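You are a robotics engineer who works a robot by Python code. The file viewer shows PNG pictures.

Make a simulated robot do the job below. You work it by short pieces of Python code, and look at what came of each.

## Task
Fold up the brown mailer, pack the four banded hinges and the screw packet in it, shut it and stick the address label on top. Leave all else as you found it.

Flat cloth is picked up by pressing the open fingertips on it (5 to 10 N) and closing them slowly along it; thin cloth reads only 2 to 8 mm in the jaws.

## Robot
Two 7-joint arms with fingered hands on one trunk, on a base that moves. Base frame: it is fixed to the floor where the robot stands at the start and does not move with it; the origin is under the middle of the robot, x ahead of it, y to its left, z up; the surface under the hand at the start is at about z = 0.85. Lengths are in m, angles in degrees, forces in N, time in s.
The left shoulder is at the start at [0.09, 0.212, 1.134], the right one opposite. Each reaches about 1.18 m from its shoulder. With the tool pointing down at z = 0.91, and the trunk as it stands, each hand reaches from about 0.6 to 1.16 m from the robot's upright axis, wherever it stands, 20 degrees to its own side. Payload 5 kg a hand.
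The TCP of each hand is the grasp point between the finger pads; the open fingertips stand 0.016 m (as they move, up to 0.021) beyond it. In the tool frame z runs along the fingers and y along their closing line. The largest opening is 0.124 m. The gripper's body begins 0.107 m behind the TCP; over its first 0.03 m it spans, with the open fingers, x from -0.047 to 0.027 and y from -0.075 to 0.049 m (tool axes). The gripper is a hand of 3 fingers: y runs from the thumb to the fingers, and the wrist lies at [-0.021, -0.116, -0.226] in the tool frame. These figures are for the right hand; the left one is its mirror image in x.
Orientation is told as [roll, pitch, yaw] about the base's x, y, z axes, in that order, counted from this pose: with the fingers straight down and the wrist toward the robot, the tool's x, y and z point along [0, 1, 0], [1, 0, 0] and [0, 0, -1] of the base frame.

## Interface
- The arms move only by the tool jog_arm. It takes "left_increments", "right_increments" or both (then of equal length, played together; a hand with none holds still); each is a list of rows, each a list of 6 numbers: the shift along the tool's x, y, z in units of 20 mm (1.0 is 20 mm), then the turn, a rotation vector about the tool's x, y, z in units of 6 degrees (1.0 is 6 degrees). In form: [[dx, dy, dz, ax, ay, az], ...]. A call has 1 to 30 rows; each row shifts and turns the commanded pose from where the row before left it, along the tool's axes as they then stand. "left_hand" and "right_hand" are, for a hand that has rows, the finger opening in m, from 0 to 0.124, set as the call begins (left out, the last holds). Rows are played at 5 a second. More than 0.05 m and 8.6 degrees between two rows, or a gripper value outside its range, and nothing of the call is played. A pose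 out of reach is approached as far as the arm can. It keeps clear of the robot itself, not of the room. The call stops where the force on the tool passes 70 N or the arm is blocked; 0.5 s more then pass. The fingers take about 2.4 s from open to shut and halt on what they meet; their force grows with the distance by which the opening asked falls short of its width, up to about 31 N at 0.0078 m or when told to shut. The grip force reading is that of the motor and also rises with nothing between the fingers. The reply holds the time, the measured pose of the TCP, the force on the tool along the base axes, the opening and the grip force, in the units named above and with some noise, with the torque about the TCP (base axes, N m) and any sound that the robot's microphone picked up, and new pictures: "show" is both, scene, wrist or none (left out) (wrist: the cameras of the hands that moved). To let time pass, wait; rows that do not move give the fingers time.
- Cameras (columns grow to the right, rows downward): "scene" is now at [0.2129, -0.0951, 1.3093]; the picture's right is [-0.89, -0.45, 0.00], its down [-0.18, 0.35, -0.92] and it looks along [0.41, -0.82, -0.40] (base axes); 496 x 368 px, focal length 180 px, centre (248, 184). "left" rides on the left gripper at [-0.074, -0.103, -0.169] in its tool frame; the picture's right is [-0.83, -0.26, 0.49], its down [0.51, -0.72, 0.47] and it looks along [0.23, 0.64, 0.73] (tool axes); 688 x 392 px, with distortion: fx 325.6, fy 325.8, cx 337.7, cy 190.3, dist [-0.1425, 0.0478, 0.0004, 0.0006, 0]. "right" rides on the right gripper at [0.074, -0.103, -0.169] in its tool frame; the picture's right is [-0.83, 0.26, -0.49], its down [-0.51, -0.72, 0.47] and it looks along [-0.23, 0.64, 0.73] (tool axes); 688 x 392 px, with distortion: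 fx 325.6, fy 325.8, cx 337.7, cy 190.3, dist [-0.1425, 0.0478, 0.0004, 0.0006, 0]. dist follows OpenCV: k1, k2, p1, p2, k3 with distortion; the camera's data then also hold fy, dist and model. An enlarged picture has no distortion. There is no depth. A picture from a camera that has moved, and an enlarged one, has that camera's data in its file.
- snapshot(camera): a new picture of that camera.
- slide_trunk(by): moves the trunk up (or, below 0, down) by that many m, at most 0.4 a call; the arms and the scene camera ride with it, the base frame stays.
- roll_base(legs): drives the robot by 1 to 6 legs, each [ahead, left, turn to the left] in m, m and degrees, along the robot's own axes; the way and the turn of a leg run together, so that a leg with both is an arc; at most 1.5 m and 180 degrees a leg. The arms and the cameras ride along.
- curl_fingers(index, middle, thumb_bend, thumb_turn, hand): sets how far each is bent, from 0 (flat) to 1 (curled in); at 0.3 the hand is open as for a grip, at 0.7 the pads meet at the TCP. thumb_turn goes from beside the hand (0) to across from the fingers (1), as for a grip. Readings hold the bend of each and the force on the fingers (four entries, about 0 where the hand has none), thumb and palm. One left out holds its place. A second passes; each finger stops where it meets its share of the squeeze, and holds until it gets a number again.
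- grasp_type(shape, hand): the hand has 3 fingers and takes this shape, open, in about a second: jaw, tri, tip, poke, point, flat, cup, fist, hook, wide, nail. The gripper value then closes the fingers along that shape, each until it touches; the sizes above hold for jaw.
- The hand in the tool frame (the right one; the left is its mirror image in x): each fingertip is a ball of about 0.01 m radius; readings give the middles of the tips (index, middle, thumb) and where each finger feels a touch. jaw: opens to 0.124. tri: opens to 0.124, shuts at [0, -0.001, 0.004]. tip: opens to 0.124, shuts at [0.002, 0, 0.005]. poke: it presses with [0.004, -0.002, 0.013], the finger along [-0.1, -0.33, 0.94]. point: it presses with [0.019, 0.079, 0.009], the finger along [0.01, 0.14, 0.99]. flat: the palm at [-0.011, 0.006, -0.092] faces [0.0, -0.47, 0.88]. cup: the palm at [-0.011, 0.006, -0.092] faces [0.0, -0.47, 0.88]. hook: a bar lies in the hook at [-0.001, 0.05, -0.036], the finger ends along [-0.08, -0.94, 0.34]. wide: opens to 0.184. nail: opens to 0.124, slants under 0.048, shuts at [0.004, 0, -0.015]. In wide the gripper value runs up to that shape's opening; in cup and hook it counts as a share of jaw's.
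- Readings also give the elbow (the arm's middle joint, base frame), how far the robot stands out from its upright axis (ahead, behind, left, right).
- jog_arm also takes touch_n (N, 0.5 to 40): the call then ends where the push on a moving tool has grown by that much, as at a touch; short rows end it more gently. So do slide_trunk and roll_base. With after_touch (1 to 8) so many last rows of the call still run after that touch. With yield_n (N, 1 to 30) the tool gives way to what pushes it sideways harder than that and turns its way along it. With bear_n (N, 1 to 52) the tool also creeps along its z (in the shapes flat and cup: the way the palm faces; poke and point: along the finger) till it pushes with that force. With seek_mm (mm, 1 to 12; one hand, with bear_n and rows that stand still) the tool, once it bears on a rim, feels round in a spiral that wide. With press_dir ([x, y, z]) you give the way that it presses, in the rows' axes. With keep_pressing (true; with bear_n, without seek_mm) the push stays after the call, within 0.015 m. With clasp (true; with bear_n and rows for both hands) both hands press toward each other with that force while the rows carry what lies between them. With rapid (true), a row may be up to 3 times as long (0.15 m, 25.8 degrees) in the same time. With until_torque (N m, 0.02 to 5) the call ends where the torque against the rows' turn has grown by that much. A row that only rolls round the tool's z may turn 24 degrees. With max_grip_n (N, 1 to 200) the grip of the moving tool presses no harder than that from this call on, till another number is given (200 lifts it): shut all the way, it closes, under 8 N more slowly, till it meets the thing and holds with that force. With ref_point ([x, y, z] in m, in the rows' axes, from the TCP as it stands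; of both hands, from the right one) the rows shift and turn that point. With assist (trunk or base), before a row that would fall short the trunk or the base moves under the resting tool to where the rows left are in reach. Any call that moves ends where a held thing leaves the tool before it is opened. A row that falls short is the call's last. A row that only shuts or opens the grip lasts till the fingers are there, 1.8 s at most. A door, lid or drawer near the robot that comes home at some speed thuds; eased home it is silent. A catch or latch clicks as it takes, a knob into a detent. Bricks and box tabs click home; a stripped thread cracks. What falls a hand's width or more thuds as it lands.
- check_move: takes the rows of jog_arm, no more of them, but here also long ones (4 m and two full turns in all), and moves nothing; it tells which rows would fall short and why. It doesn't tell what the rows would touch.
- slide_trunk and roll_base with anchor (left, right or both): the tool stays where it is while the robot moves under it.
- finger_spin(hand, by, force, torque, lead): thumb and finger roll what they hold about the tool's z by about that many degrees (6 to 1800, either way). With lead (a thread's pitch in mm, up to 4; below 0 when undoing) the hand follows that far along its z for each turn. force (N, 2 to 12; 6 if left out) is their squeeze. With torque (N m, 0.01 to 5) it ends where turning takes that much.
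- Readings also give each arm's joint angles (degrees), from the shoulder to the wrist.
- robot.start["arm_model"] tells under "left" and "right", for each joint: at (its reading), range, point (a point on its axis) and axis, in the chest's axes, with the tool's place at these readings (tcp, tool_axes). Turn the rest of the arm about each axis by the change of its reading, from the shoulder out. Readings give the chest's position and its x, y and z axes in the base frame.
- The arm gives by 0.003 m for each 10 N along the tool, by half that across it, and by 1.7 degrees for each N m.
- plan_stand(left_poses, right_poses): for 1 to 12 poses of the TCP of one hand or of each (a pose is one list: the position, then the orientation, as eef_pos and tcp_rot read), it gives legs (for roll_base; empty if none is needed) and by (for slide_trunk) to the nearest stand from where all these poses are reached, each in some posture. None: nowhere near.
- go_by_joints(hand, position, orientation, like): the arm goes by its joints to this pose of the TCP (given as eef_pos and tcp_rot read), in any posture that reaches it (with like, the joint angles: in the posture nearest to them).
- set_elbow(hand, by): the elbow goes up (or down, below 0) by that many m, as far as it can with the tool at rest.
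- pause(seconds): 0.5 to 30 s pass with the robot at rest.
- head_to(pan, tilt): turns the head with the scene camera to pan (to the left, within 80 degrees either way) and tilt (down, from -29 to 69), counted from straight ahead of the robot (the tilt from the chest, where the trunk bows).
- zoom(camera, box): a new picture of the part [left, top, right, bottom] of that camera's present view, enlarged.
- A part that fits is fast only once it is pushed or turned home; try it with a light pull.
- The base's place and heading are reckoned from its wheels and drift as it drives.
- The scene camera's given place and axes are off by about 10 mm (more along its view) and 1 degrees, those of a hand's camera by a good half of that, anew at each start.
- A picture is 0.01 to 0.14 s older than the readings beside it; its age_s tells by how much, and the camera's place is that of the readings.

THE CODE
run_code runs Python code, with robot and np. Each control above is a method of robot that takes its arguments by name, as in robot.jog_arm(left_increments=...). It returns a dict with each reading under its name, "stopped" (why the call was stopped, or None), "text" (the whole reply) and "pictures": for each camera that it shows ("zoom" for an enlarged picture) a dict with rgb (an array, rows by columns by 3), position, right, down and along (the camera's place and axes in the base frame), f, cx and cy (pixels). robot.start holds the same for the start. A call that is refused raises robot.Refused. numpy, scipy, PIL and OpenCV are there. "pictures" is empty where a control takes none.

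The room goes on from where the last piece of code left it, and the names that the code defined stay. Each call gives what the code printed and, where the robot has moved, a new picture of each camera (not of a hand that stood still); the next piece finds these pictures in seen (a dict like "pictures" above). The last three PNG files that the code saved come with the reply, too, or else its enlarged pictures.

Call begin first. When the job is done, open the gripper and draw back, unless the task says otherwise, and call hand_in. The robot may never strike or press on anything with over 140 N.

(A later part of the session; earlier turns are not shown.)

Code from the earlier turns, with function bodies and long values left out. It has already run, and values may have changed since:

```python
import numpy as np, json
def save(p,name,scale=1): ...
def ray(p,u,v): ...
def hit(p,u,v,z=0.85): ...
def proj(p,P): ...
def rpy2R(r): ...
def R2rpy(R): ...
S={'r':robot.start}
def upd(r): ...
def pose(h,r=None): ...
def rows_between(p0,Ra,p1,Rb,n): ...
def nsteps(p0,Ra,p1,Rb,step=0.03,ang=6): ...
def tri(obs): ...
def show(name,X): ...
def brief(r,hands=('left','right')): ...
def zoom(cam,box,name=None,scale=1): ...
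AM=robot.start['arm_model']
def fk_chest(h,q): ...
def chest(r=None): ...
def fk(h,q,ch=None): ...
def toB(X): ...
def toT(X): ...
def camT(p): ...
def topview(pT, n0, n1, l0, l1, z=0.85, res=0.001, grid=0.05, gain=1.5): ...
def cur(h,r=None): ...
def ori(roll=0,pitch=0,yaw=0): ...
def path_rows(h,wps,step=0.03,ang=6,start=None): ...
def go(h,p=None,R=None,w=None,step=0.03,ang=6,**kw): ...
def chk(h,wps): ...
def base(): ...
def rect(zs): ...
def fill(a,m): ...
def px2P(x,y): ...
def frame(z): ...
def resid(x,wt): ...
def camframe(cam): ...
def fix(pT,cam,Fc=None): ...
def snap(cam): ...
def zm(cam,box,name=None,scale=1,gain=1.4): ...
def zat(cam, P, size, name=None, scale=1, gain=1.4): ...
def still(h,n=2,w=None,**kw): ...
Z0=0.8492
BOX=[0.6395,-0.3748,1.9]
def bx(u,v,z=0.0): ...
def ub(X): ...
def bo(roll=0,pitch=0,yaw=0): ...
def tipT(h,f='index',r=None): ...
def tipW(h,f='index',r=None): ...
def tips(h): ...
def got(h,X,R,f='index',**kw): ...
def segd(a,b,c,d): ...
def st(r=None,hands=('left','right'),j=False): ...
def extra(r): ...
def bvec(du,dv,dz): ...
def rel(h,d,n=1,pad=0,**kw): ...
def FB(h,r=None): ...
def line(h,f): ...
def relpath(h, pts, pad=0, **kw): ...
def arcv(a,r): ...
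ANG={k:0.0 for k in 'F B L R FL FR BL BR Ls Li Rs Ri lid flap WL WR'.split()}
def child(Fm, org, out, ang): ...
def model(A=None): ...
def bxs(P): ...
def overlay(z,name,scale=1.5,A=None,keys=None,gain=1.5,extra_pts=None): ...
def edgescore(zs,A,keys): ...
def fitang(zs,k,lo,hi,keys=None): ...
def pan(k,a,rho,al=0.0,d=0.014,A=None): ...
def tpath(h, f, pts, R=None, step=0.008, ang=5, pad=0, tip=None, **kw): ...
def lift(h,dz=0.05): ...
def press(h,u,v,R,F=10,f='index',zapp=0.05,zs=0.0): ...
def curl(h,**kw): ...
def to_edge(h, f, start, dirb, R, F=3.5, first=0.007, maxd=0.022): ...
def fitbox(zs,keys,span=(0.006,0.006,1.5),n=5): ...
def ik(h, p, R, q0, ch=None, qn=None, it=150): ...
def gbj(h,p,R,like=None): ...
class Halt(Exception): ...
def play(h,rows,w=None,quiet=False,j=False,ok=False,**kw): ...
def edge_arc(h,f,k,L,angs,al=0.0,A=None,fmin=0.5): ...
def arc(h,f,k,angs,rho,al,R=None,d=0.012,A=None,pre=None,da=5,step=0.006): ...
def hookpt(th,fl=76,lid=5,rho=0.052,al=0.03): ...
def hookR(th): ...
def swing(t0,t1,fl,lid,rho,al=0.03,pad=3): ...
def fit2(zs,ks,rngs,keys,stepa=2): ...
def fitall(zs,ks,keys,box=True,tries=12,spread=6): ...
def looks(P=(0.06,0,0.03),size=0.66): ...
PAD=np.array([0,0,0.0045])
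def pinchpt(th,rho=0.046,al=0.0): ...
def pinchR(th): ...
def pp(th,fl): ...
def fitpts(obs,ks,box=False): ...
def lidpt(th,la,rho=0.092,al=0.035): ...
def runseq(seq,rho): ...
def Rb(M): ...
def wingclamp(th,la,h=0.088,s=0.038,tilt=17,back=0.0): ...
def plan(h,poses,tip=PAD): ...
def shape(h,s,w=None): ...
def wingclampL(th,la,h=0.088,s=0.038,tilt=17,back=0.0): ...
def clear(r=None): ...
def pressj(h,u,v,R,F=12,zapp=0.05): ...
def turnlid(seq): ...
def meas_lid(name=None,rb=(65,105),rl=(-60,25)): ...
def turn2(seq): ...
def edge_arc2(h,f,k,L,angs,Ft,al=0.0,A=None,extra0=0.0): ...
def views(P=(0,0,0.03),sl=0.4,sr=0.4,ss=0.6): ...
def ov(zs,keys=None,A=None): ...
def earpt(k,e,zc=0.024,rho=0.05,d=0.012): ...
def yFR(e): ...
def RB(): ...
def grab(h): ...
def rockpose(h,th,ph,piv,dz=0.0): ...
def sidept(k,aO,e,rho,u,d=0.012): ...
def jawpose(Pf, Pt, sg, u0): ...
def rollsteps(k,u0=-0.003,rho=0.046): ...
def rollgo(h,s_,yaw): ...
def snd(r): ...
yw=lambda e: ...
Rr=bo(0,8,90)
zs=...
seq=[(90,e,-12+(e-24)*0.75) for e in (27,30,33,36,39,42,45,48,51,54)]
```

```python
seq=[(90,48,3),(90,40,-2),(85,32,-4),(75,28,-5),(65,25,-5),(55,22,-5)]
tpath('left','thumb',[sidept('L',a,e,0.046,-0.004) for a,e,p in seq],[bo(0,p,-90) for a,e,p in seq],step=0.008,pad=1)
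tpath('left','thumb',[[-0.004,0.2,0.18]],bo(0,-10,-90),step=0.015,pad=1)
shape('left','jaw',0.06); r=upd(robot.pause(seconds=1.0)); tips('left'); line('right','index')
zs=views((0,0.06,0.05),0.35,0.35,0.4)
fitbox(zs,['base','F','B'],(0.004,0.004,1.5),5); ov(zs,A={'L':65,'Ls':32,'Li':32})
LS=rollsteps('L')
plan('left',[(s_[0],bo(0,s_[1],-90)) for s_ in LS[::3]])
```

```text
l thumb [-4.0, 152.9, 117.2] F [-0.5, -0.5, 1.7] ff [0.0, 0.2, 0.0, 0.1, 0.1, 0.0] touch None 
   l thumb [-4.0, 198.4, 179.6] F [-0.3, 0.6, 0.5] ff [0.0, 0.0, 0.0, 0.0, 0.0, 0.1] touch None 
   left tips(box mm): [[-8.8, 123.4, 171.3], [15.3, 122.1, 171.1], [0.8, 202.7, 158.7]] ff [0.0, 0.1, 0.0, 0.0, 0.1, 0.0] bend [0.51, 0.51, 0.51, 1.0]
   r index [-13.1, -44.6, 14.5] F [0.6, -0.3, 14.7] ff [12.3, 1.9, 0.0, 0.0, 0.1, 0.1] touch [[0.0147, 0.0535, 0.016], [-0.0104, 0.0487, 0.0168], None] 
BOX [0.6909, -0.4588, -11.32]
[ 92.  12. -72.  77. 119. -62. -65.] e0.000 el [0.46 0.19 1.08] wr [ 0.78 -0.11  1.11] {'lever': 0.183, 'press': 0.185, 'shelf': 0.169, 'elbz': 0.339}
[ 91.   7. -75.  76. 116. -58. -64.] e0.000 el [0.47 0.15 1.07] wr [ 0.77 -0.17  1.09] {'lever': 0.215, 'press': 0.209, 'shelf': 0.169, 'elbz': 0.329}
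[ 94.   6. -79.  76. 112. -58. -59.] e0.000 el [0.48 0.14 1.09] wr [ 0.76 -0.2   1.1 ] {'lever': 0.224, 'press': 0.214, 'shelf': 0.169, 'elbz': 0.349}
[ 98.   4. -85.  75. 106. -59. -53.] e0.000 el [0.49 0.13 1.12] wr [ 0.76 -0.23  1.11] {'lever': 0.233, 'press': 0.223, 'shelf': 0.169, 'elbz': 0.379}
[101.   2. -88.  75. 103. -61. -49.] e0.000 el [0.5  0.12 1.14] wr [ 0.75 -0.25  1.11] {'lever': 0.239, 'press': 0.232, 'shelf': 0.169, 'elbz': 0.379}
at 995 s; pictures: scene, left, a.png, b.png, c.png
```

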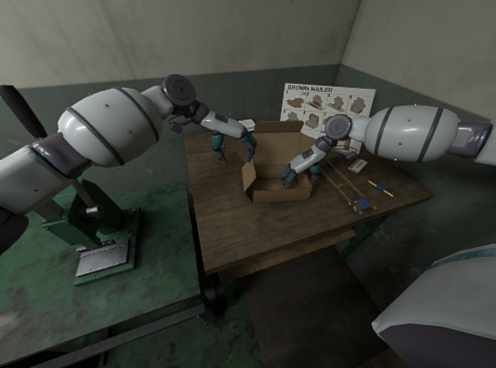

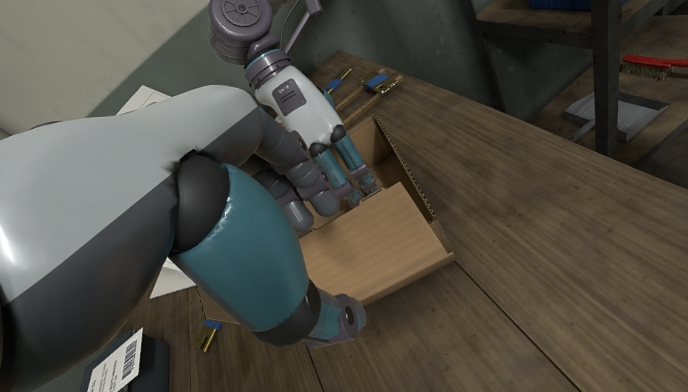

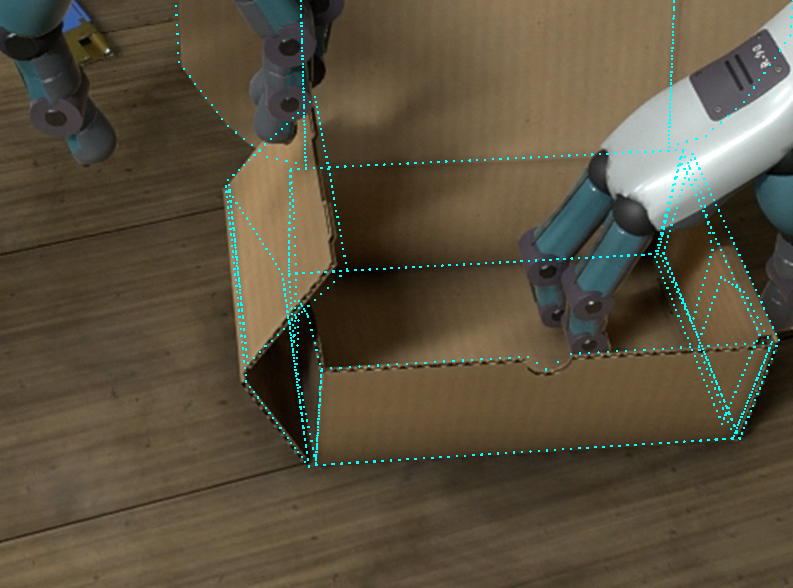

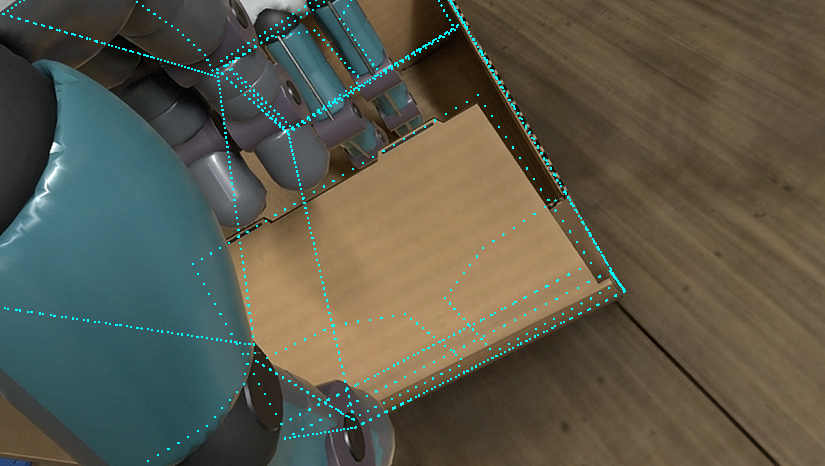

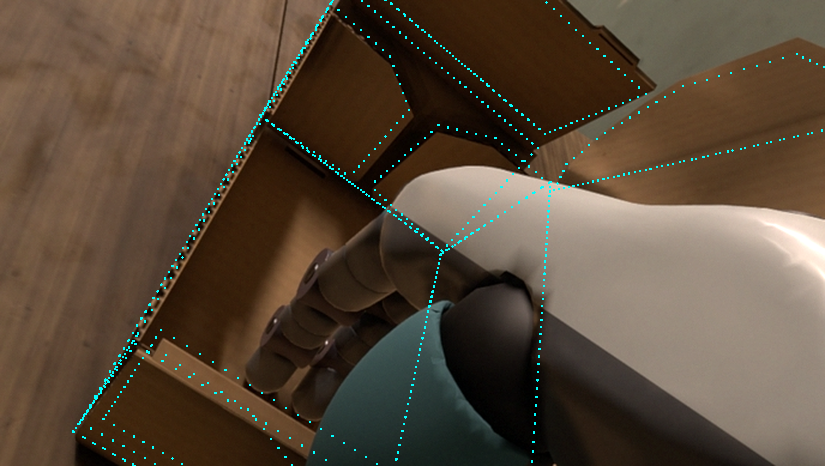

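```python
s0=LS[0]
tpath('left','index',[[s0[0][0],s0[0][1]+0.016,s0[0][2]+0.03],[s0[0][0],s0[0][1]+0.012,s0[0][2]]]+[s_[0] for s_ in LS[:5]],[bo(0,-25,-90)]*7,step=0.007,pad=3,tip=PAD,max_grip_n=200)
tips('left')
z0=zat('scene',bx(0,0.06,0.07),0.35,'c.png',1.4)
for s_ in LS[5:11]: r=rollgo('left',s_,-90)
z1=zat('scene',bx(0,0.06,0.05),0.3,'a.png',1.6); z2=zat('right',bx(0,0.1,0.03),0.2,'b.png',1.2,gain=1.9)
```

```text
l index [-12.6, 61.0, 91.6] F [0.3, 0.1, 1.4] ff [0.1, 1.3, 0.0, 0.0, 0.1, 0.0] touch [None, [0.0117, 0.0389, 0.0168], None] 
   left tips(box mm): [[-12.6, 61.0, 91.6], [11.9, 59.6, 91.4], [-3.1, 133.8, 59.0]] ff [0.1, 1.3, 0.0, 0.0, 0.1, 0.0] bend [0.51, 0.5, 0.51, 1.0]
   left tips(box mm): [[-9.9, 55.3, 82.5], [14.0, 53.4, 83.8], [-2.4, 127.3, 54.5]] ff [0.0, 1.2, 0.1, 0.0, 0.0, 0.0] bend [0.52, 0.51, 0.53, 1.0]
     F [0.1 0.5 1.1]  []
   left tips(box mm): [[-11.0, 56.5, 73.3], [13.6, 57.9, 73.8], [-2.2, 127.4, 53.2]] ff [0.1, 1.1, 0.1, 0.0, 0.0, 0.1] bend [0.53, 0.54, 0.53, 1.0]
     F [0.2 0.  1.5]  []
   left tips(box mm): [[-13.9, 56.5, 65.8], [10.1, 55.4, 67.3], [-5.1, 123.2, 52.8]] ff [0.1, 1.2, 0.1, 0.1, 0.0, 0.1] bend [0.55, 0.54, 0.55, 1.0]
     F [ 0.3 -0.   1.4]  []
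   left tips(box mm): [[-13.5, 59.0, 57.6], [10.9, 57.5, 58.0], [-3.4, 123.0, 47.6]] ff [0.0, 2.1, 0.0, 0.0, 0.0, 0.0] bend [0.56, 0.55, 0.55, 1.0]
     F [-0.7 -1.4  2.1]  []
   left tips(box mm): [[-11.5, 63.5, 50.0], [13.1, 62.8, 50.1], [-3.3, 121.4, 44.3]] ff [1.3, 0.8, 0.1, 0.0, 0.0, 0.0] bend [0.57, 0.57, 0.58, 1.0]
     F [-0.1 -1.2  1.9]  []
   left tips(box mm): [[-12.4, 70.9, 43.6], [13.1, 69.4, 44.1], [-2.1, 118.8, 41.7]] ff [2.3, 0.4, 0.0, 0.1, 1.4, 0.1] bend [0.6, 0.6, 0.61, 1.0]
     F [ 0.2 -0.9  2.1]  []
at 1009 s; pictures: scene, left, c.png, a.png, b.png
```

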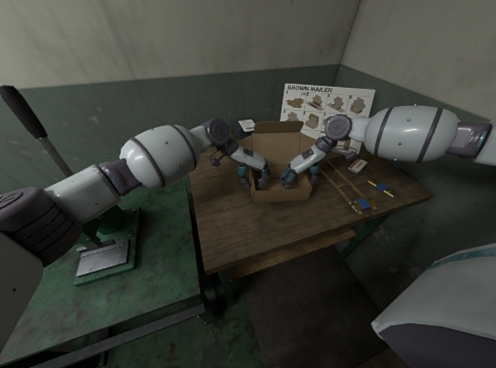

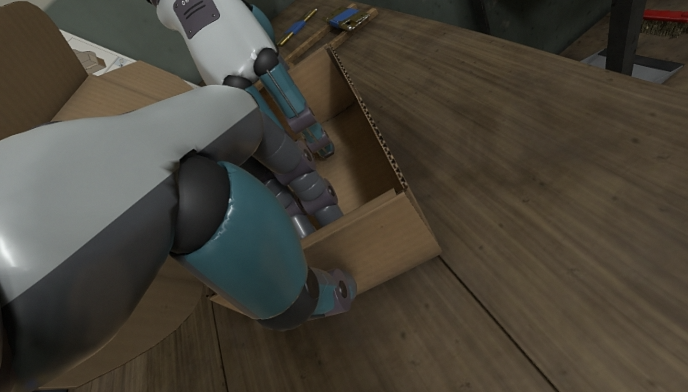

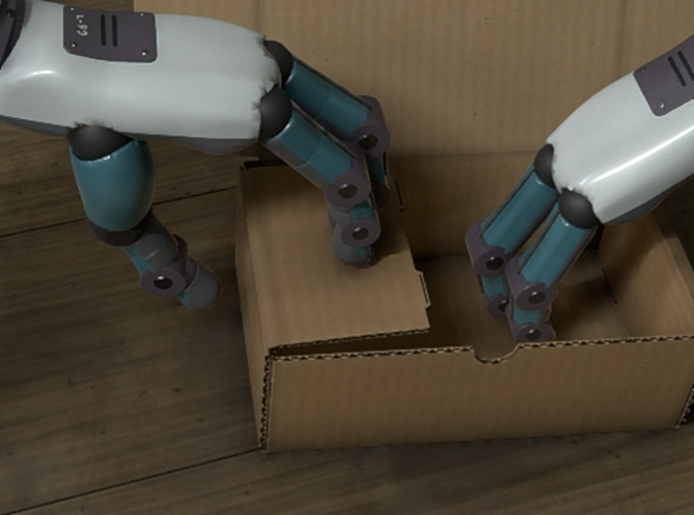

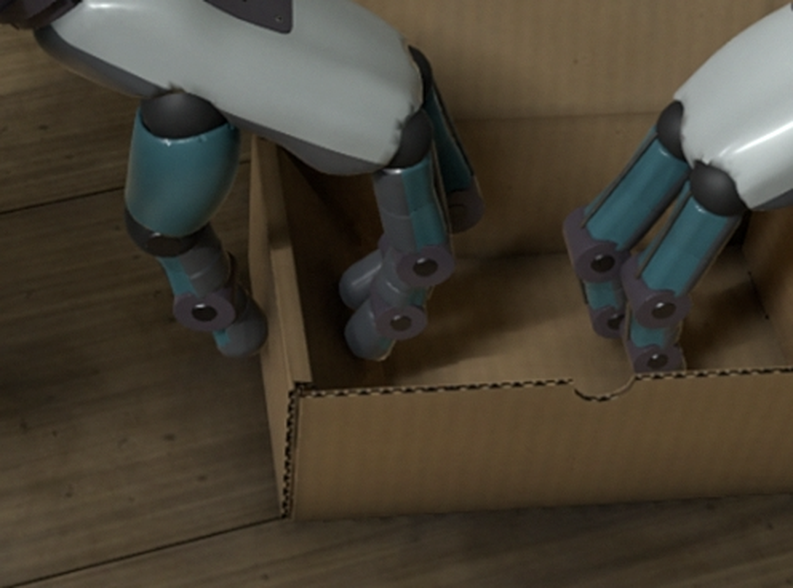

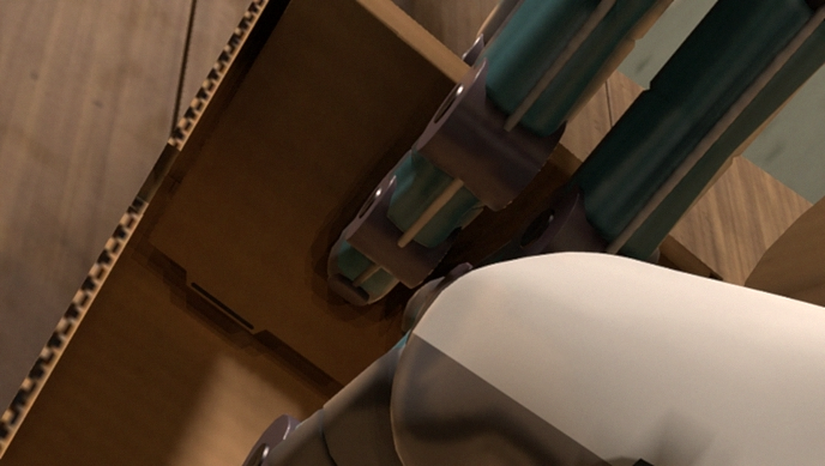

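```python
s_=LS[11]; r=rollgo('left',([s_[0][0],s_[0][1]-0.0005,s_[0][2]],s_[1],s_[2]),-90)
R=bo(0,0,-90)
r=play('left',path_rows('left',[(bx(-0.003,0.1005,0.038)-R@PAD,R)],0.002,1)+[[0]*6]*4,w=0.0,quiet=True,max_grip_n=200); tips('left'); print('   F',FB('left').round(1),r['left_grip_width'],snd(r))
for i in range(6):
    F=FB('left'); d=np.clip([0,(F[1]+1)*0.0003,(F[2]+0.5)*0.0004],-0.003,0.003)
    r=rel('left',bvec(*d),n=2,pad=3,quiet=True); tips('left'); print('   F',FB('left').round(1),r['left_grip_width'],snd(r), FB('right').round(1))
    if r['left_grip_width']<0.0112 and abs(FB('left')[1])<3: break
z1=zat('scene',bx(0,0.09,0.05),0.2,'a.png',1.6,gain=1.9); z2=zat('right',bx(-0.01,0.1,0.01),0.14,'b.png',1.2,gain=1.9)
```

```text
left tips(box mm): [[-10.2, 77.4, 38.4], [14.2, 76.9, 39.0], [-1.5, 118.1, 38.6]] ff [2.3, 0.2, 0.0, 0.0, 1.2, 0.0] bend [0.64, 0.62, 0.62, 1.0]
     F [-0.3 -0.   3.5]  []
   left tips(box mm): [[-12.5, 81.2, 36.6], [11.3, 80.6, 38.3], [-3.4, 117.1, 38.3]] ff [16.9, 6.1, 0.1, 0.0, 21.3, 0.0] bend [0.65, 0.64, 0.65, 1.0]
   F [ 1.8 -1.8  0.2] 0.0193 []
   left tips(box mm): [[-12.9, 83.5, 37.0], [10.8, 82.4, 37.7], [-4.3, 116.2, 39.0]] ff [16.5, 7.1, 0.0, 0.0, 24.3, 0.1] bend [0.66, 0.65, 0.65, 1.0]
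   F [ 3.1  0.8 -0.1] 0.0184 [] [-1.2 -0.2 15. ]
   left tips(box mm): [[-12.5, 91.0, 36.9], [11.1, 89.8, 37.3], [-2.9, 115.1, 37.2]] ff [14.1, 4.7, 0.0, 0.0, 25.3, 0.0] bend [0.7, 0.69, 0.66, 1.0]
   F [ 1.7  4.6 -0. ] 0.0126 [] [-1.8 -0.9 15.7]
   left tips(box mm): [[-12.8, 90.9, 37.2], [10.8, 89.7, 37.5], [-2.7, 114.3, 37.4]] ff [15.4, 6.7, 0.1, 0.1, 24.5, 0.1] bend [0.7, 0.69, 0.67, 1.0]
   F [ 1.5  2.6 -0.1] 0.0117 [] [-0.9 -1.4 13.6]
   left tips(box mm): [[-12.9, 90.9, 37.4], [12.1, 90.3, 37.6], [-2.8, 114.4, 37.6]] ff [14.7, 7.6, 0.0, 0.0, 24.2, 0.0] bend [0.7, 0.7, 0.67, 1.0]
   F [ 0.9  2.3 -0.1] 0.0117 [] [-1.5 -2.3 15. ]
   left tips(box mm): [[-13.6, 90.5, 40.3], [10.8, 89.4, 41.5], [-5.3, 114.0, 41.3]] ff [15.5, 8.2, 0.0, 0.0, 22.1, 0.0] bend [0.7, 0.7, 0.67, 1.0]
   F [-0.  -0.2 -0.2] 0.0122 [] [ 0.3  1.1 13.2]
   left tips(box mm): [[-12.5, 89.3, 39.9], [10.6, 89.9, 41.3], [-5.3, 114.2, 41.7]] ff [16.1, 8.9, 0.0, 0.0, 21.7, 0.0] bend [0.7, 0.7, 0.67, 1.0]
   F [ 0.7 -3.1 -0.1] 0.0122 [] [-0.7  2.9 15.3]
at 1021 s; pictures: scene, left, a.png, b.png
```

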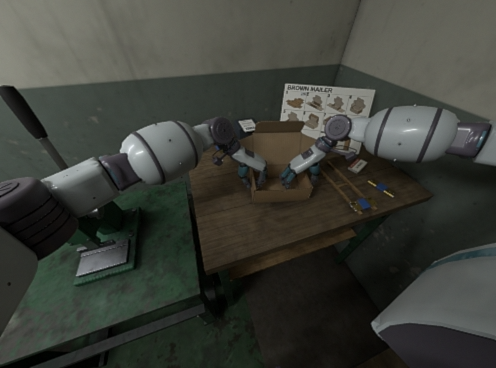

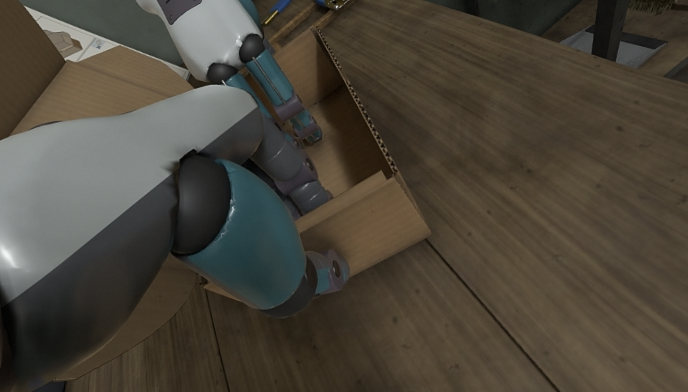

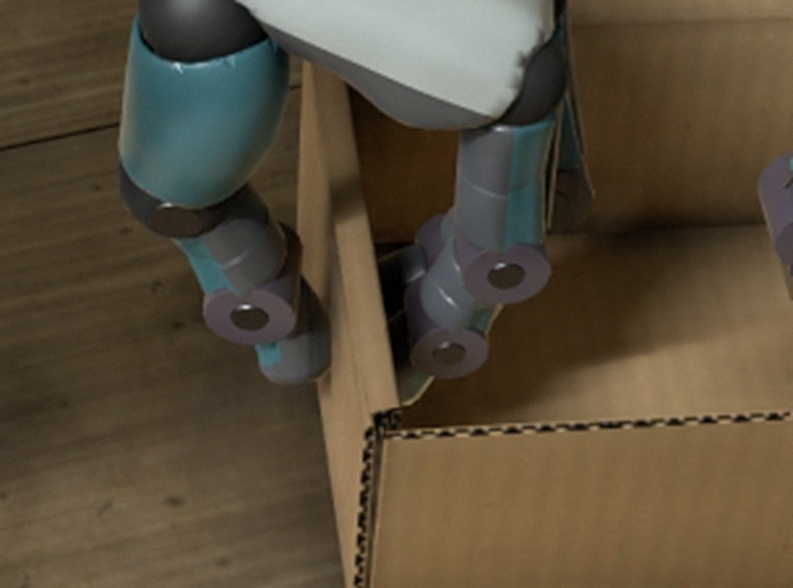

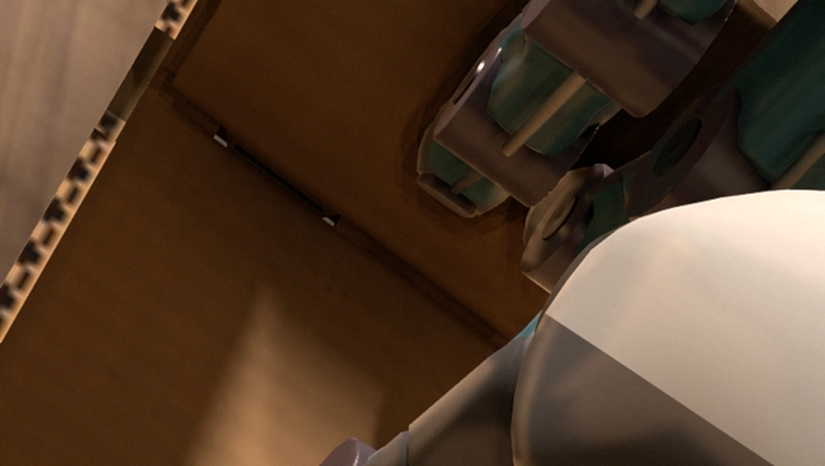

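```python
heard=[]
for i in range(10):
    F=FB('left'); d=[0,np.clip((F[1]+1)*0.0003,-0.002,0.002),-0.0025 if F[2]<12 else -0.0015]
    tilt=1.0 if 8<F[2] and i<9 else 0.0
    R=cur('left')[1]; row=list(R.T@bvec(*d)/2/0.02)+list(R.T@bvec(1,0,0)*tilt/6)
    r=play('left',[row]*2+[[0]*6]*3,quiet=True); tips('left'); print('   F',FB('left').round(1),r['left_grip_width'],snd(r), r['left_tcp_rot'])
    heard+=snd(r)
    if FB('left')[2]>28 or sum(h.count('click') for h in heard)>=2: break
z1=zat('scene',bx(0,0.09,0.05),0.2,'a.png',1.6,gain=1.9); z2=zat('right',bx(-0.01,0.1,0.01),0.14,'b.png',1.2,gain=1.9)
```

```text
left tips(box mm): [[-12.5, 91.8, 37.6], [11.4, 91.3, 38.1], [-4.9, 115.1, 38.6]] ff [14.4, 8.8, 0.1, 0.1, 23.4, 0.0] bend [0.7, 0.7, 0.67, 1.0]
   F [ 0.3 -0.3 -0.2] 0.0122 [] [-0.1, -0.2, -121.3]
   left tips(box mm): [[-13.9, 92.5, 37.2], [10.0, 92.0, 37.8], [-6.3, 115.8, 38.1]] ff [15.3, 9.7, 0.0, 0.1, 24.8, 0.0] bend [0.7, 0.7, 0.67, 1.0]
   F [-0.1  0.2  0.8] 0.0122 [] [0.0, -0.3, -121.3]
   left tips(box mm): [[-13.4, 92.1, 36.2], [10.0, 91.8, 38.0], [-6.0, 115.8, 38.0]] ff [15.1, 10.1, 0.0, 0.0, 24.0, 0.0] bend [0.7, 0.7, 0.67, 1.0]
   F [ 0.3 -1.3  8.4] 0.0122 [] [0.0, -0.5, -121.0]
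   left tips(box mm): [[-13.4, 92.2, 35.4], [10.0, 91.8, 37.0], [-5.9, 115.8, 38.0]] ff [16.3, 11.3, 0.0, 0.0, 24.7, 0.0] bend [0.7, 0.7, 0.67, 1.0]
   F [-0.  -2.2 14.4] 0.0123 [] [-0.3, 1.7, -121.0]
   left tips(box mm): [[-12.9, 90.3, 35.7], [11.6, 90.3, 37.7], [-3.7, 113.8, 38.1]] ff [16.1, 10.3, 0.1, 0.0, 26.4, 0.1] bend [0.7, 0.7, 0.67, 1.0]
   F [-2.4  0.5 15.7] 0.0123 [] [0.1, 3.6, -121.0]
   > heard: click, click
   left tips(box mm): [[-11.9, 91.0, 34.6], [10.8, 89.9, 36.0], [-4.6, 113.9, 37.5]] ff [20.9, 7.6, 0.0, 0.0, 27.3, 0.0] bend [0.7, 0.7, 0.67, 1.0]
   F [-1.9 -1.1 18.2] 0.0123 ['heard: click, click'] [0.2, 5.7, -121.4]
at 1030 s; pictures: scene, left, a.png, b.png
```

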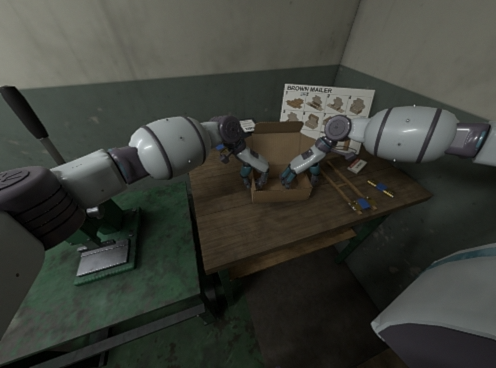

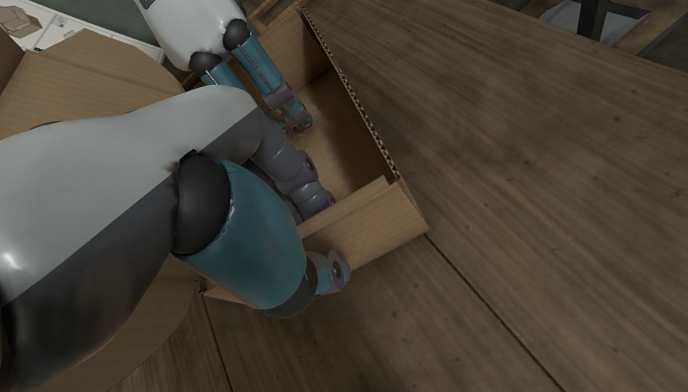

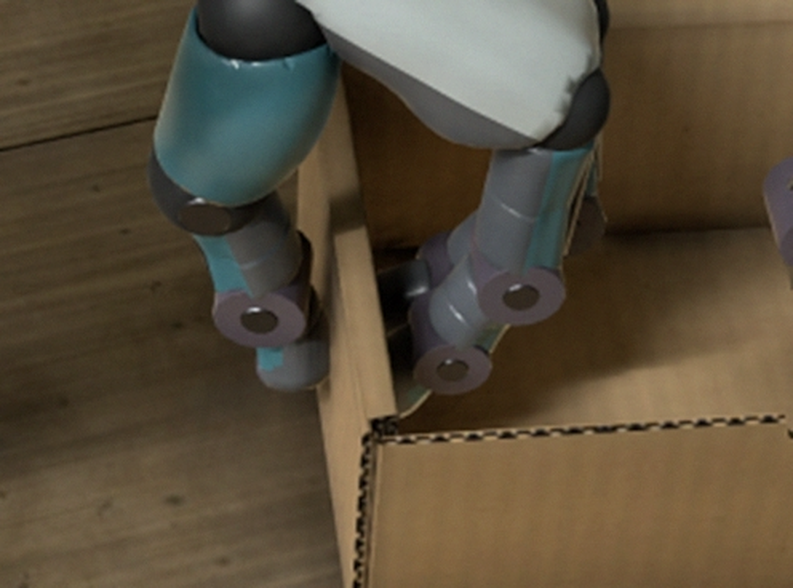

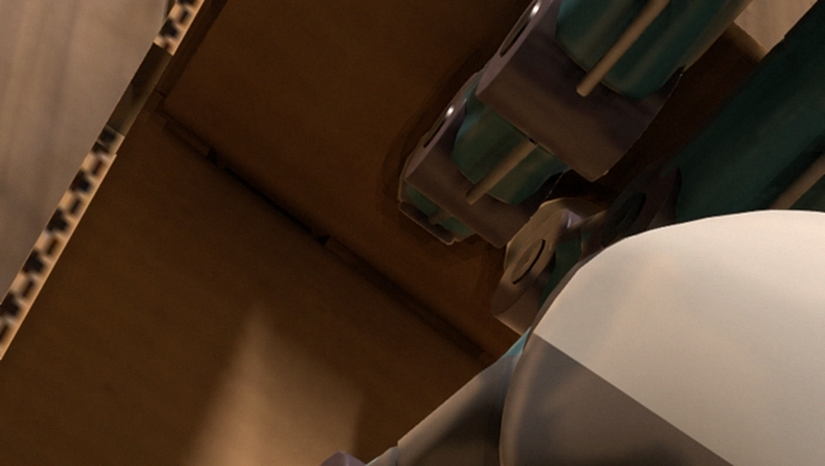

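```python
r=rel('left',bvec(0,0,0.005),n=3,pad=2,quiet=True); print(FB('left').round(1),snd(r))
r=still('left',8,0.04); tips('left'); print(snd(r))
tpath('left','index',[[-0.003,0.106,0.06],[-0.003,0.106,0.12],[-0.02,0.17,0.17]],bo(0,0,-90),step=0.02,pad=1,tip=PAD)
z3=zat('right',bx(-0.01,0.1,0.01),0.14,'d.png',1.2,gain=1.9)
r=lift('right',0.01); print(snd(r))
tpath('right','index',[[-0.003,-0.1,0.12],[-0.02,-0.16,0.17]],bo(0,0,90),step=0.02,pad=2,tip=PAD)
ANG.update(L=90,Ls=90,Li=90,FL=90,BL=90,F=90)
zs=views((0.03,0,0.05),0.4,0.4,0.5)
fitbox(zs,['F','B','L','R','Ls','Rs'],(0.004,0.004,1.5),5); ov(zs)
```

```text
> heard: click, click
[ 0.3 -2.3  8. ] ['heard: click, click']
   > heard: click, click
   left tips(box mm): [[-11.0, 73.8, 31.4], [11.7, 73.4, 31.4], [-3.9, 135.3, 39.0]] ff [0.1, 0.0, 0.1, 0.1, 0.0, 0.0] bend [0.57, 0.57, 0.57, 1.0]
['heard: click, click']
   l index [-28.0, 139.9, 164.3] F [0.3, 0.3, -0.1] ff [0.0, 0.0, 0.0, 0.1, 0.0, 0.1] touch None 
[]
   r index [-31.6, -111.3, 171.5] F [-0.3, -0.6, 0.2] ff [0.1, 0.0, 0.1, 0.0, 0.0, 0.0] touch None 
BOX [0.6889, -0.4624, -11.33]
at 1042 s; pictures: scene, right, left, a.png, b.png, c.png
```

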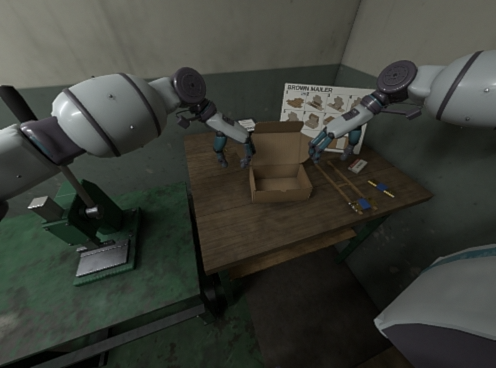

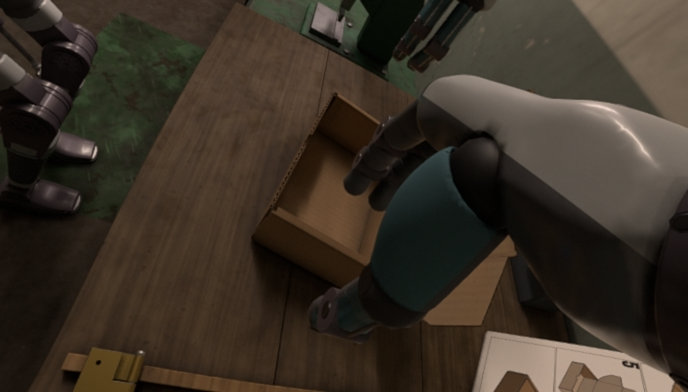

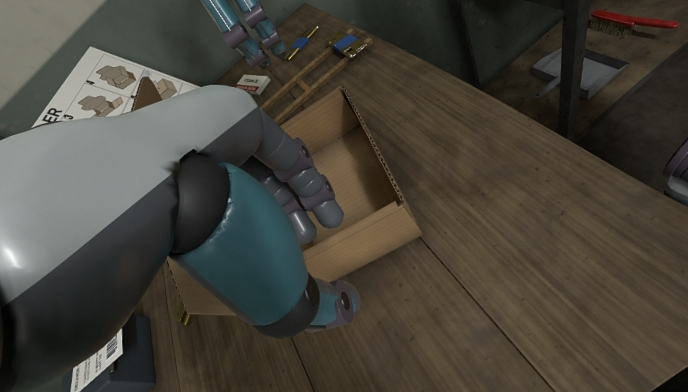

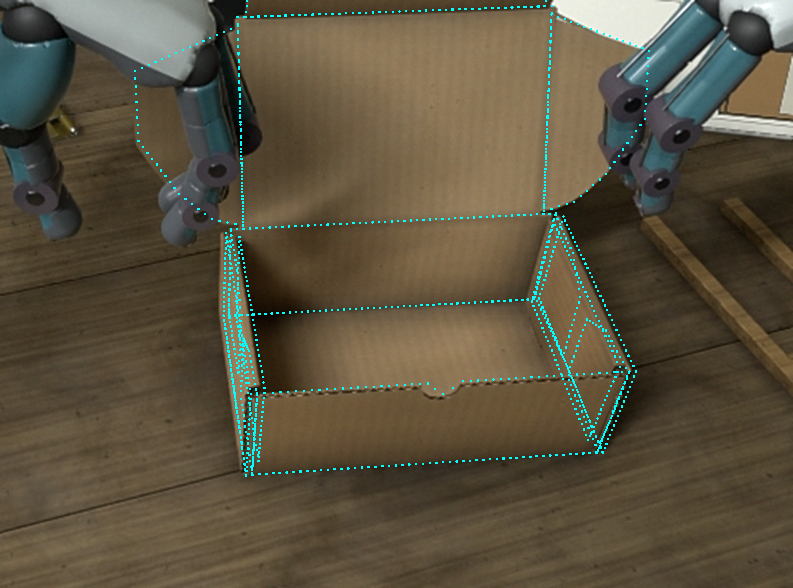

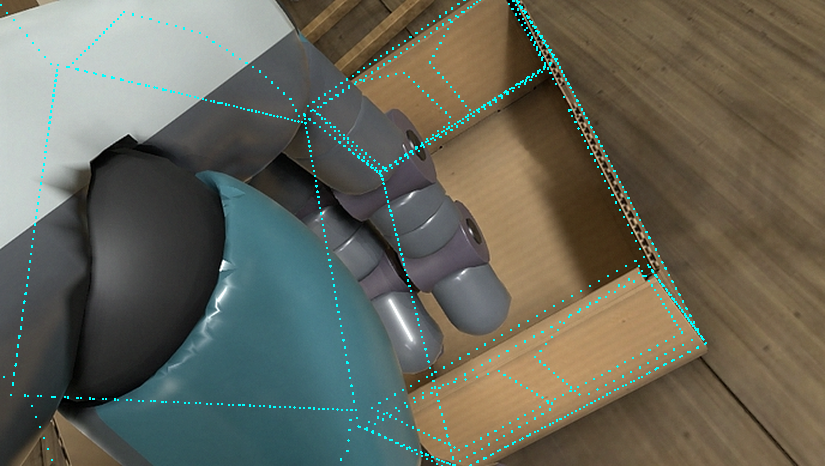

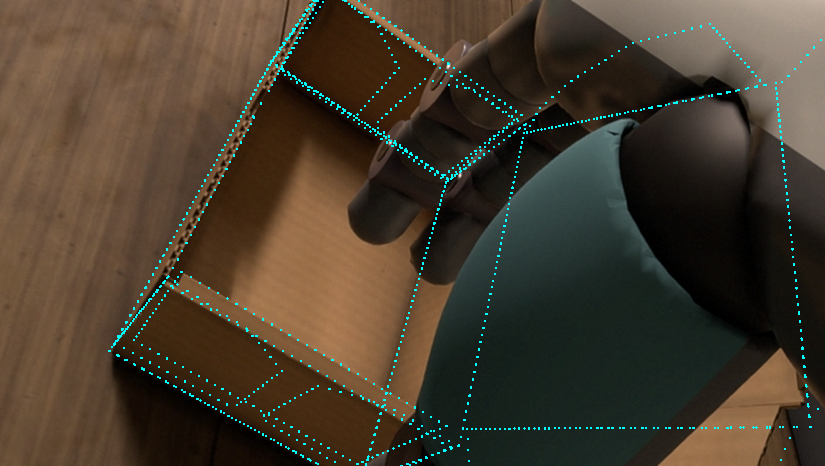

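```python
BOX[1]+=0.002
H={1:(1.05,-0.29),2:(0.975,-0.51),3:(0.52,-0.745),4:(0.565,-0.88),5:(0.715,-0.885)}
# left hand: look at hinge 1 from the front
Rl=ori(0,0,-20)
chk('left',[(np.array([0.80,-0.25,1.08]),ori(0,0,-60)),(np.array([0.93,-0.25,1.02]),Rl)])
play('left',path_rows('left',[(np.array([0.80,-0.25,1.08]),ori(0,0,-60)),(np.array([0.93,-0.25,1.02]),Rl)],0.025,6)+[[0]*6]*2,j=True)
za=zat('left',[1.05,-0.29,Z0],0.25,'a.png',1.2)
zb=zat('scene',[1.05,-0.29,Z0],0.2,'b.png',1.4)
zc=zat('scene',[0.60,-0.82,Z0],0.45,'c.png',1.8)
```

```text
every row is in reach
t=1045.7
  l p=[0.9295, -0.2502, 1.0196] rpy=[-0.2, 0.2, -20.0] F=[-0.3, 0.1, -0.5] w=0.0394 gf=0.1 el=[0.52, 0.12, 1.28] j=[118.0, 3.0, -97.0, 65.0, 74.0, -54.0, 37.0] ff=[0.0, 0.1, 0.0, 0.0, 0.0, 0.0]
  clear {'lever': 0.223, 'press': 0.308, 'shelf': 0.135, 'elbz': 0.468}
at 1046 s; pictures: scene, left, a.png, b.png, c.png
```

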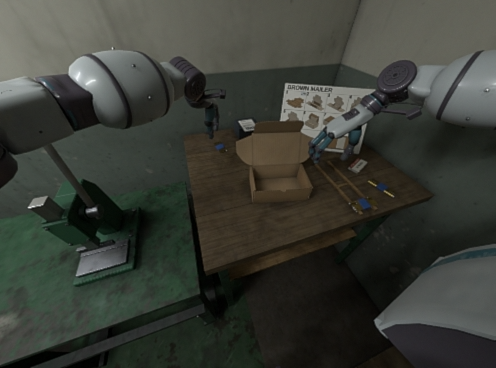

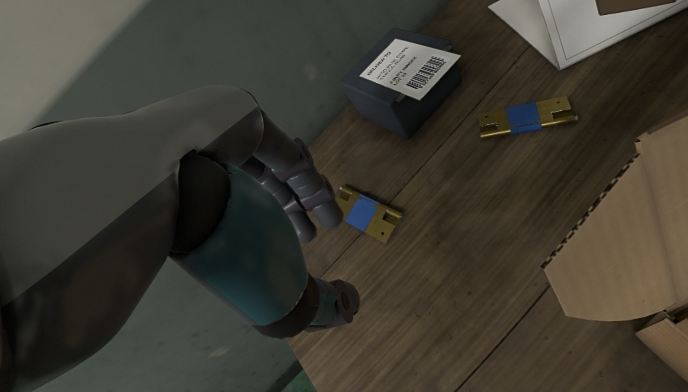

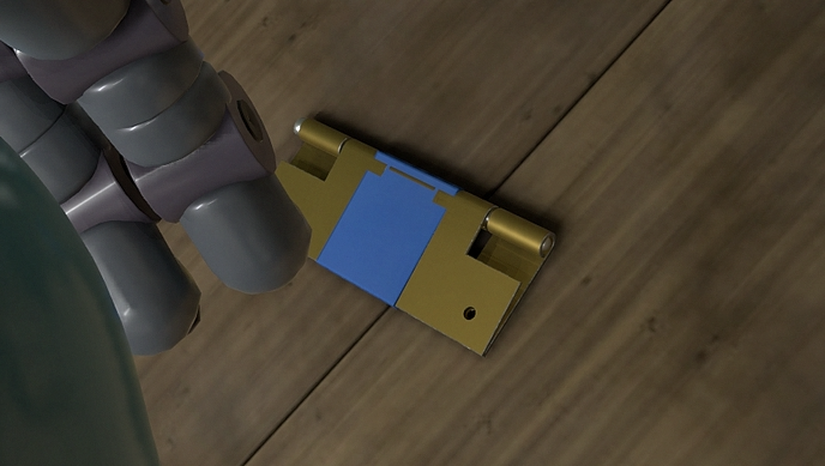

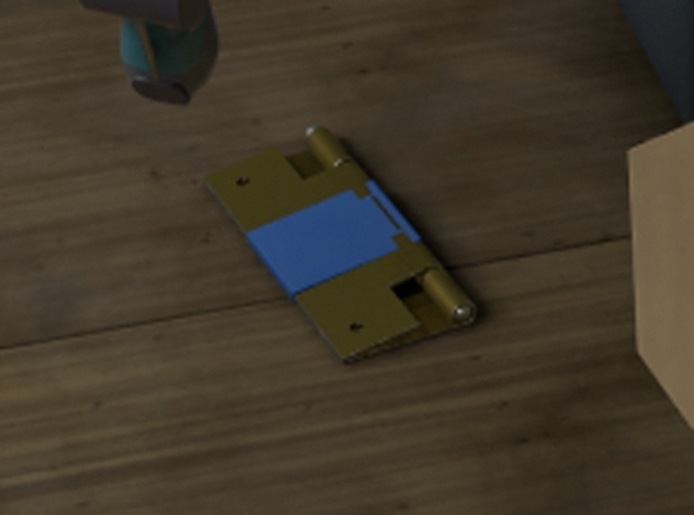

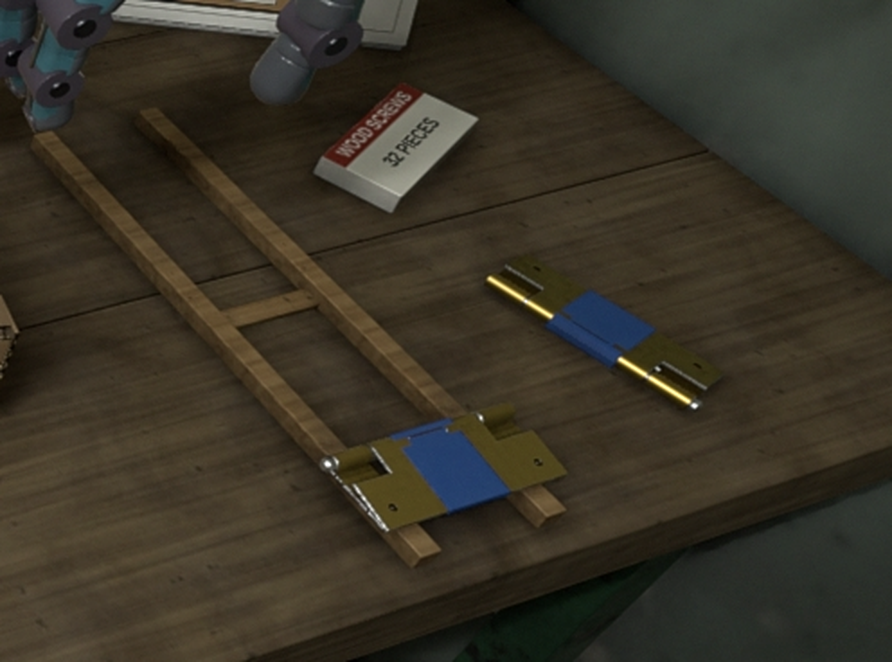

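View /tmp/d.png

```text
The path /tmp/d.png does not exist. Please provide a valid path.
```

```python
import os; print(os.getcwd())
for nm,a,b in [('leaf near',(484,355),(343,360)),('pin near',(548,242),(462,314)),('pin far',(299,127),(311,131)),('hole near',(470,313),(356,326))]:
    P,e=tri([(za,a[0]/1.2,a[1]/1.2),(zb,b[0]/1.4,b[1]/1.4)]); print(nm,(P-[0,0,Z0]).round(4),e)
for nm,a,h in [('leaf near',(484,355),0.004),('pin near',(548,242),0.005),('pin far',(299,127),0.005),('band leaf 1',(395,306),0.005),('band leaf 2',(317,261),0.005),('band kn1',(459,190),0.009),('band kn2',(376,150),0.009)]:
    print(nm,hit(za,a[0]/1.2,a[1]/1.2,Z0+h).round(4))
print('scene')
for nm,a,h in [('h4 pin1',(488,279),0.005),('h4 pin2',(697,405),0.005),('h4 leaf1',(530,255),0.004),('h4 leaf2',(722,376),0.004),
               ('h3 pin1',(327,464),0.018),('h3 pin2',(513,411),0.018),('h3 leaf1',(389,531),0.016),('h3 leaf2',(567,475),0.016),
               ('pk top1',(403,83),0.015),('pk top2',(478,117),0.015),('pk top3',(401,198),0.015),('pk top4',(323,158),0.015),('pk bot3',(392,211),0),('pk bot4',(315,172),0),
               ('railL near',(428,560),0.008),('railR near',(552,518),0.008),('railL far',(45,134),0.012),('railR far',(147,111),0.012)]:
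    print(nm,hit(zc,a[0]/1.8,a[1]/1.8,Z0+h).round(4))
print(S['r']['chest position'])
```

```text
/workdir/runs/start0
leaf near [ 0.998  -0.2792  0.003 ] [0.0002, 0.0002]
pin near [ 1.0077 -0.3152  0.0048] [0.0001, 0.0001]
pin far [ 1.107  -0.2902  0.0072] [0.0001, 0.0001]
hole near [ 1.0095 -0.2851  0.0053] [0.0003, 0.0003]
leaf near [ 0.9975 -0.279   0.8532]
pin near [ 1.0076 -0.3153  0.8542]
pin far [ 1.1091 -0.2902  0.8542]
band leaf 1 [ 1.0301 -0.2708  0.8542]
band leaf 2 [ 1.0633 -0.2631  0.8542]
band kn1 [ 1.0401 -0.3095  0.8582]
band kn2 [ 1.0744 -0.3017  0.8582]
scene
h4 pin1 [ 0.6216 -0.8619  0.8542]
h4 pin2 [ 0.5234 -0.8966  0.8542]
h4 leaf1 [ 0.631  -0.8978  0.8532]
h4 leaf2 [ 0.5353 -0.9252  0.8532]
h3 pin1 [ 0.5352 -0.689   0.8672]
h3 pin2 [ 0.5376 -0.7935  0.8672]
h3 leaf1 [ 0.4976 -0.6926  0.8652]
h3 leaf2 [ 0.501  -0.7914  0.8652]
pk top1 [ 0.7618 -0.9202  0.8642]
pk top2 [ 0.724  -0.9399  0.8642]
pk top3 [ 0.6783 -0.8495  0.8642]
pk top4 [ 0.7177 -0.8306  0.8642]
pk bot3 [ 0.6829 -0.8556  0.8492]
pk bot4 [ 0.7219 -0.836   0.8492]
railL near [ 0.4838 -0.7059  0.8572]
railR near [ 0.4871 -0.7753  0.8572]
railL far [ 0.7804 -0.696   0.8612]
railR far [ 0.7827 -0.7635  0.8612]
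[0.0066, -0.1956, 1.2697]
at 1046 s; pictures: none, as the robot has not moved
```

```python
r=S['r']
for k in ['stands out','robot x, y, heading','trunk travel left (down, up)','chest position','chest axes']: print(k,r[k])
def poseB(p,rpy): return [float(x) for x in toB(np.array(p,float))]+[rpy[0],rpy[1],rpy[2]-20.0]
chk('left',[(np.array([1.053,-0.287,Z0+0.1]),ori(0,0,-76)),(np.array([1.053,-0.287,Z0+0.015]),ori(0,0,-76))])
ps=robot.plan_stand(left_poses=[poseB([1.053,-0.287,Z0+0.015],(0,0,-76)),poseB([1.053,-0.287,Z0+0.15],(0,0,-76))]); print(ps['text'][:400])
r=upd(robot.head_to(pan=0,tilt=65)); s=snap('scene'); save(s,'s.png',2)
```

```text
stands out [0.948, 0.26, 0.286, 0.795]
robot x, y, heading [-0.0419, -0.19, -7.3]
trunk travel left (down, up) [-0.454, 0.109]
chest position [0.0066, -0.1956, 1.2697]
chest axes [[0.8965, -0.1148, -0.4278], [0.1271, 0.9919, 0.0001], [0.4243, -0.0545, 0.9039]]
left hand would fall short: row 2, 3, 4 (row 2: the arm is stretched; short by 0.014 m and 5.0 degrees; no clear posture reaches the last pose from here; it does with the base 0.2 m ahead and 0.0 to the left; with assist the robot looks for a place from which the rows are in reach)
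legs: [[0.225, -0.3, 0.0]]
by: 0.0
at 1047 s; pictures: scene, s.png
```

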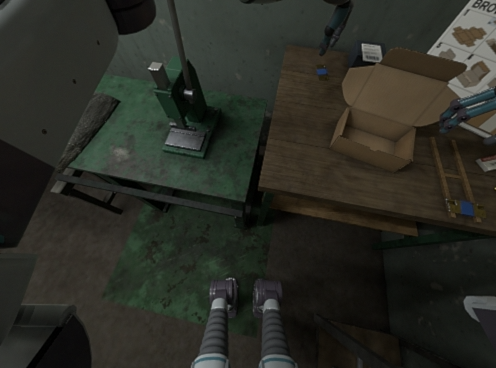

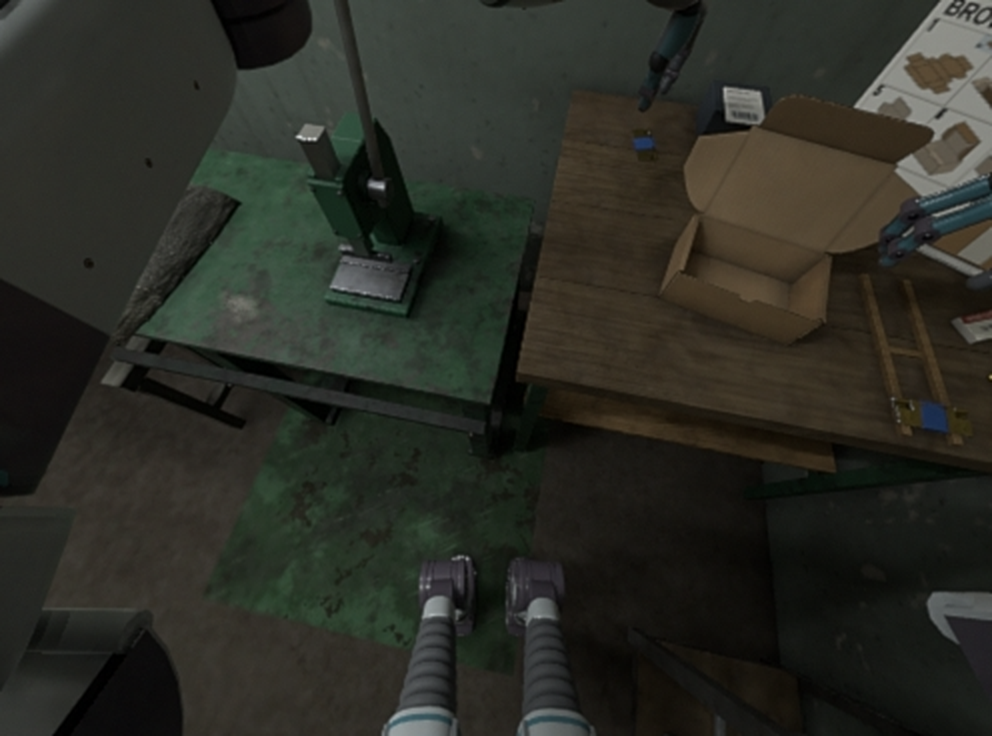

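```python
print(s['position'])
for nm,uv in [('foot L',(447,560)),('foot R',(535,560)),('leg L',(420,715))]:
    print(nm,[hit(s,uv[0]/2,uv[1]/2,z).round(2).tolist() for z in (0.05,0.2,0.4,0.6,0.8)])
for nm,uv,z in [('table corner',(518,372),Z0),('table edge',(990,455),Z0),('table leg foot',(520,450),0),('bench leg foot',(482,452),0),('bench corner',(492,400),0.74),('bar R',(485,425),0.72),('bar L',(112,350),0.72),('bench L',(138,333),0.74)]:
    print(nm,hit(s,uv[0]/2,uv[1]/2,z).round(3))
print(robot.start['arm_model']['left']['point'])
```

```text
[ 0.21882892 -0.1490115   1.37467099]
foot L [[0.09, -0.03, 0.05], [0.11, -0.04, 0.2], [0.13, -0.06, 0.4], [0.15, -0.08, 0.6], [0.16, -0.1, 0.8]]
foot R [[0.16, -0.3, 0.05], [0.17, -0.29, 0.2], [0.18, -0.26, 0.4], [0.19, -0.24, 0.6], [0.19, -0.22, 0.8]]
leg L [[-0.29, -0.06, 0.05], [-0.24, -0.07, 0.2], [-0.16, -0.09, 0.4], [-0.08, -0.1, 0.6], [-0.0, -0.11, 0.8]]
table corner [ 0.45  -0.133  0.849]
table edge [ 0.485 -0.831  0.849]
table leg foot [ 0.509 -0.184 -0.   ]
bench leg foot [ 0.467 -0.045 -0.   ]
bench corner [ 0.431 -0.095  0.74 ]
bar R [ 0.387 -0.092  0.72 ]
bar L [0.358 0.678 0.72 ]
bench L [0.399 0.628 0.74 ]
[[0.02, 0.1279, 0.0], [0.02, 0.2117, 0.0], [0.1505, 0.2575, 0.0383], [0.4559, 0.3398, 0.1539], [0.4546, 0.2382, 0.2585], [0.3847, 0.0138, 0.4454], [0.4367, 0.0138, 0.4273]]
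at 1047 s; pictures: none, as the robot has not moved
```

```python
r=upd(robot.head_to(pan=-30,tilt=45))
print(AM['left']['range']); print(AM['right']['range'])
za=zat('left',[0.975,-0.51,Z0],0.25,'a.png',1.2)
zd=zat('left',[1.12,-0.46,0.92],0.25,'b.png',1.2)
ze=zat('scene',[1.12,-0.46,0.92],0.25,'c.png',1.4)
```

```text
[[-66.0, 170.0], [-23.0, 147.0], [-147.0, 147.0], [2.0, 144.0], [-164.0, 164.0], [-115.0, 115.0], [-172.0, 172.0]]
[[-66.0, 170.0], [-23.0, 147.0], [-147.0, 147.0], [2.0, 144.0], [-164.0, 164.0], [-115.0, 115.0], [-172.0, 172.0]]
at 1048 s; pictures: scene, a.png, b.png, c.png
```

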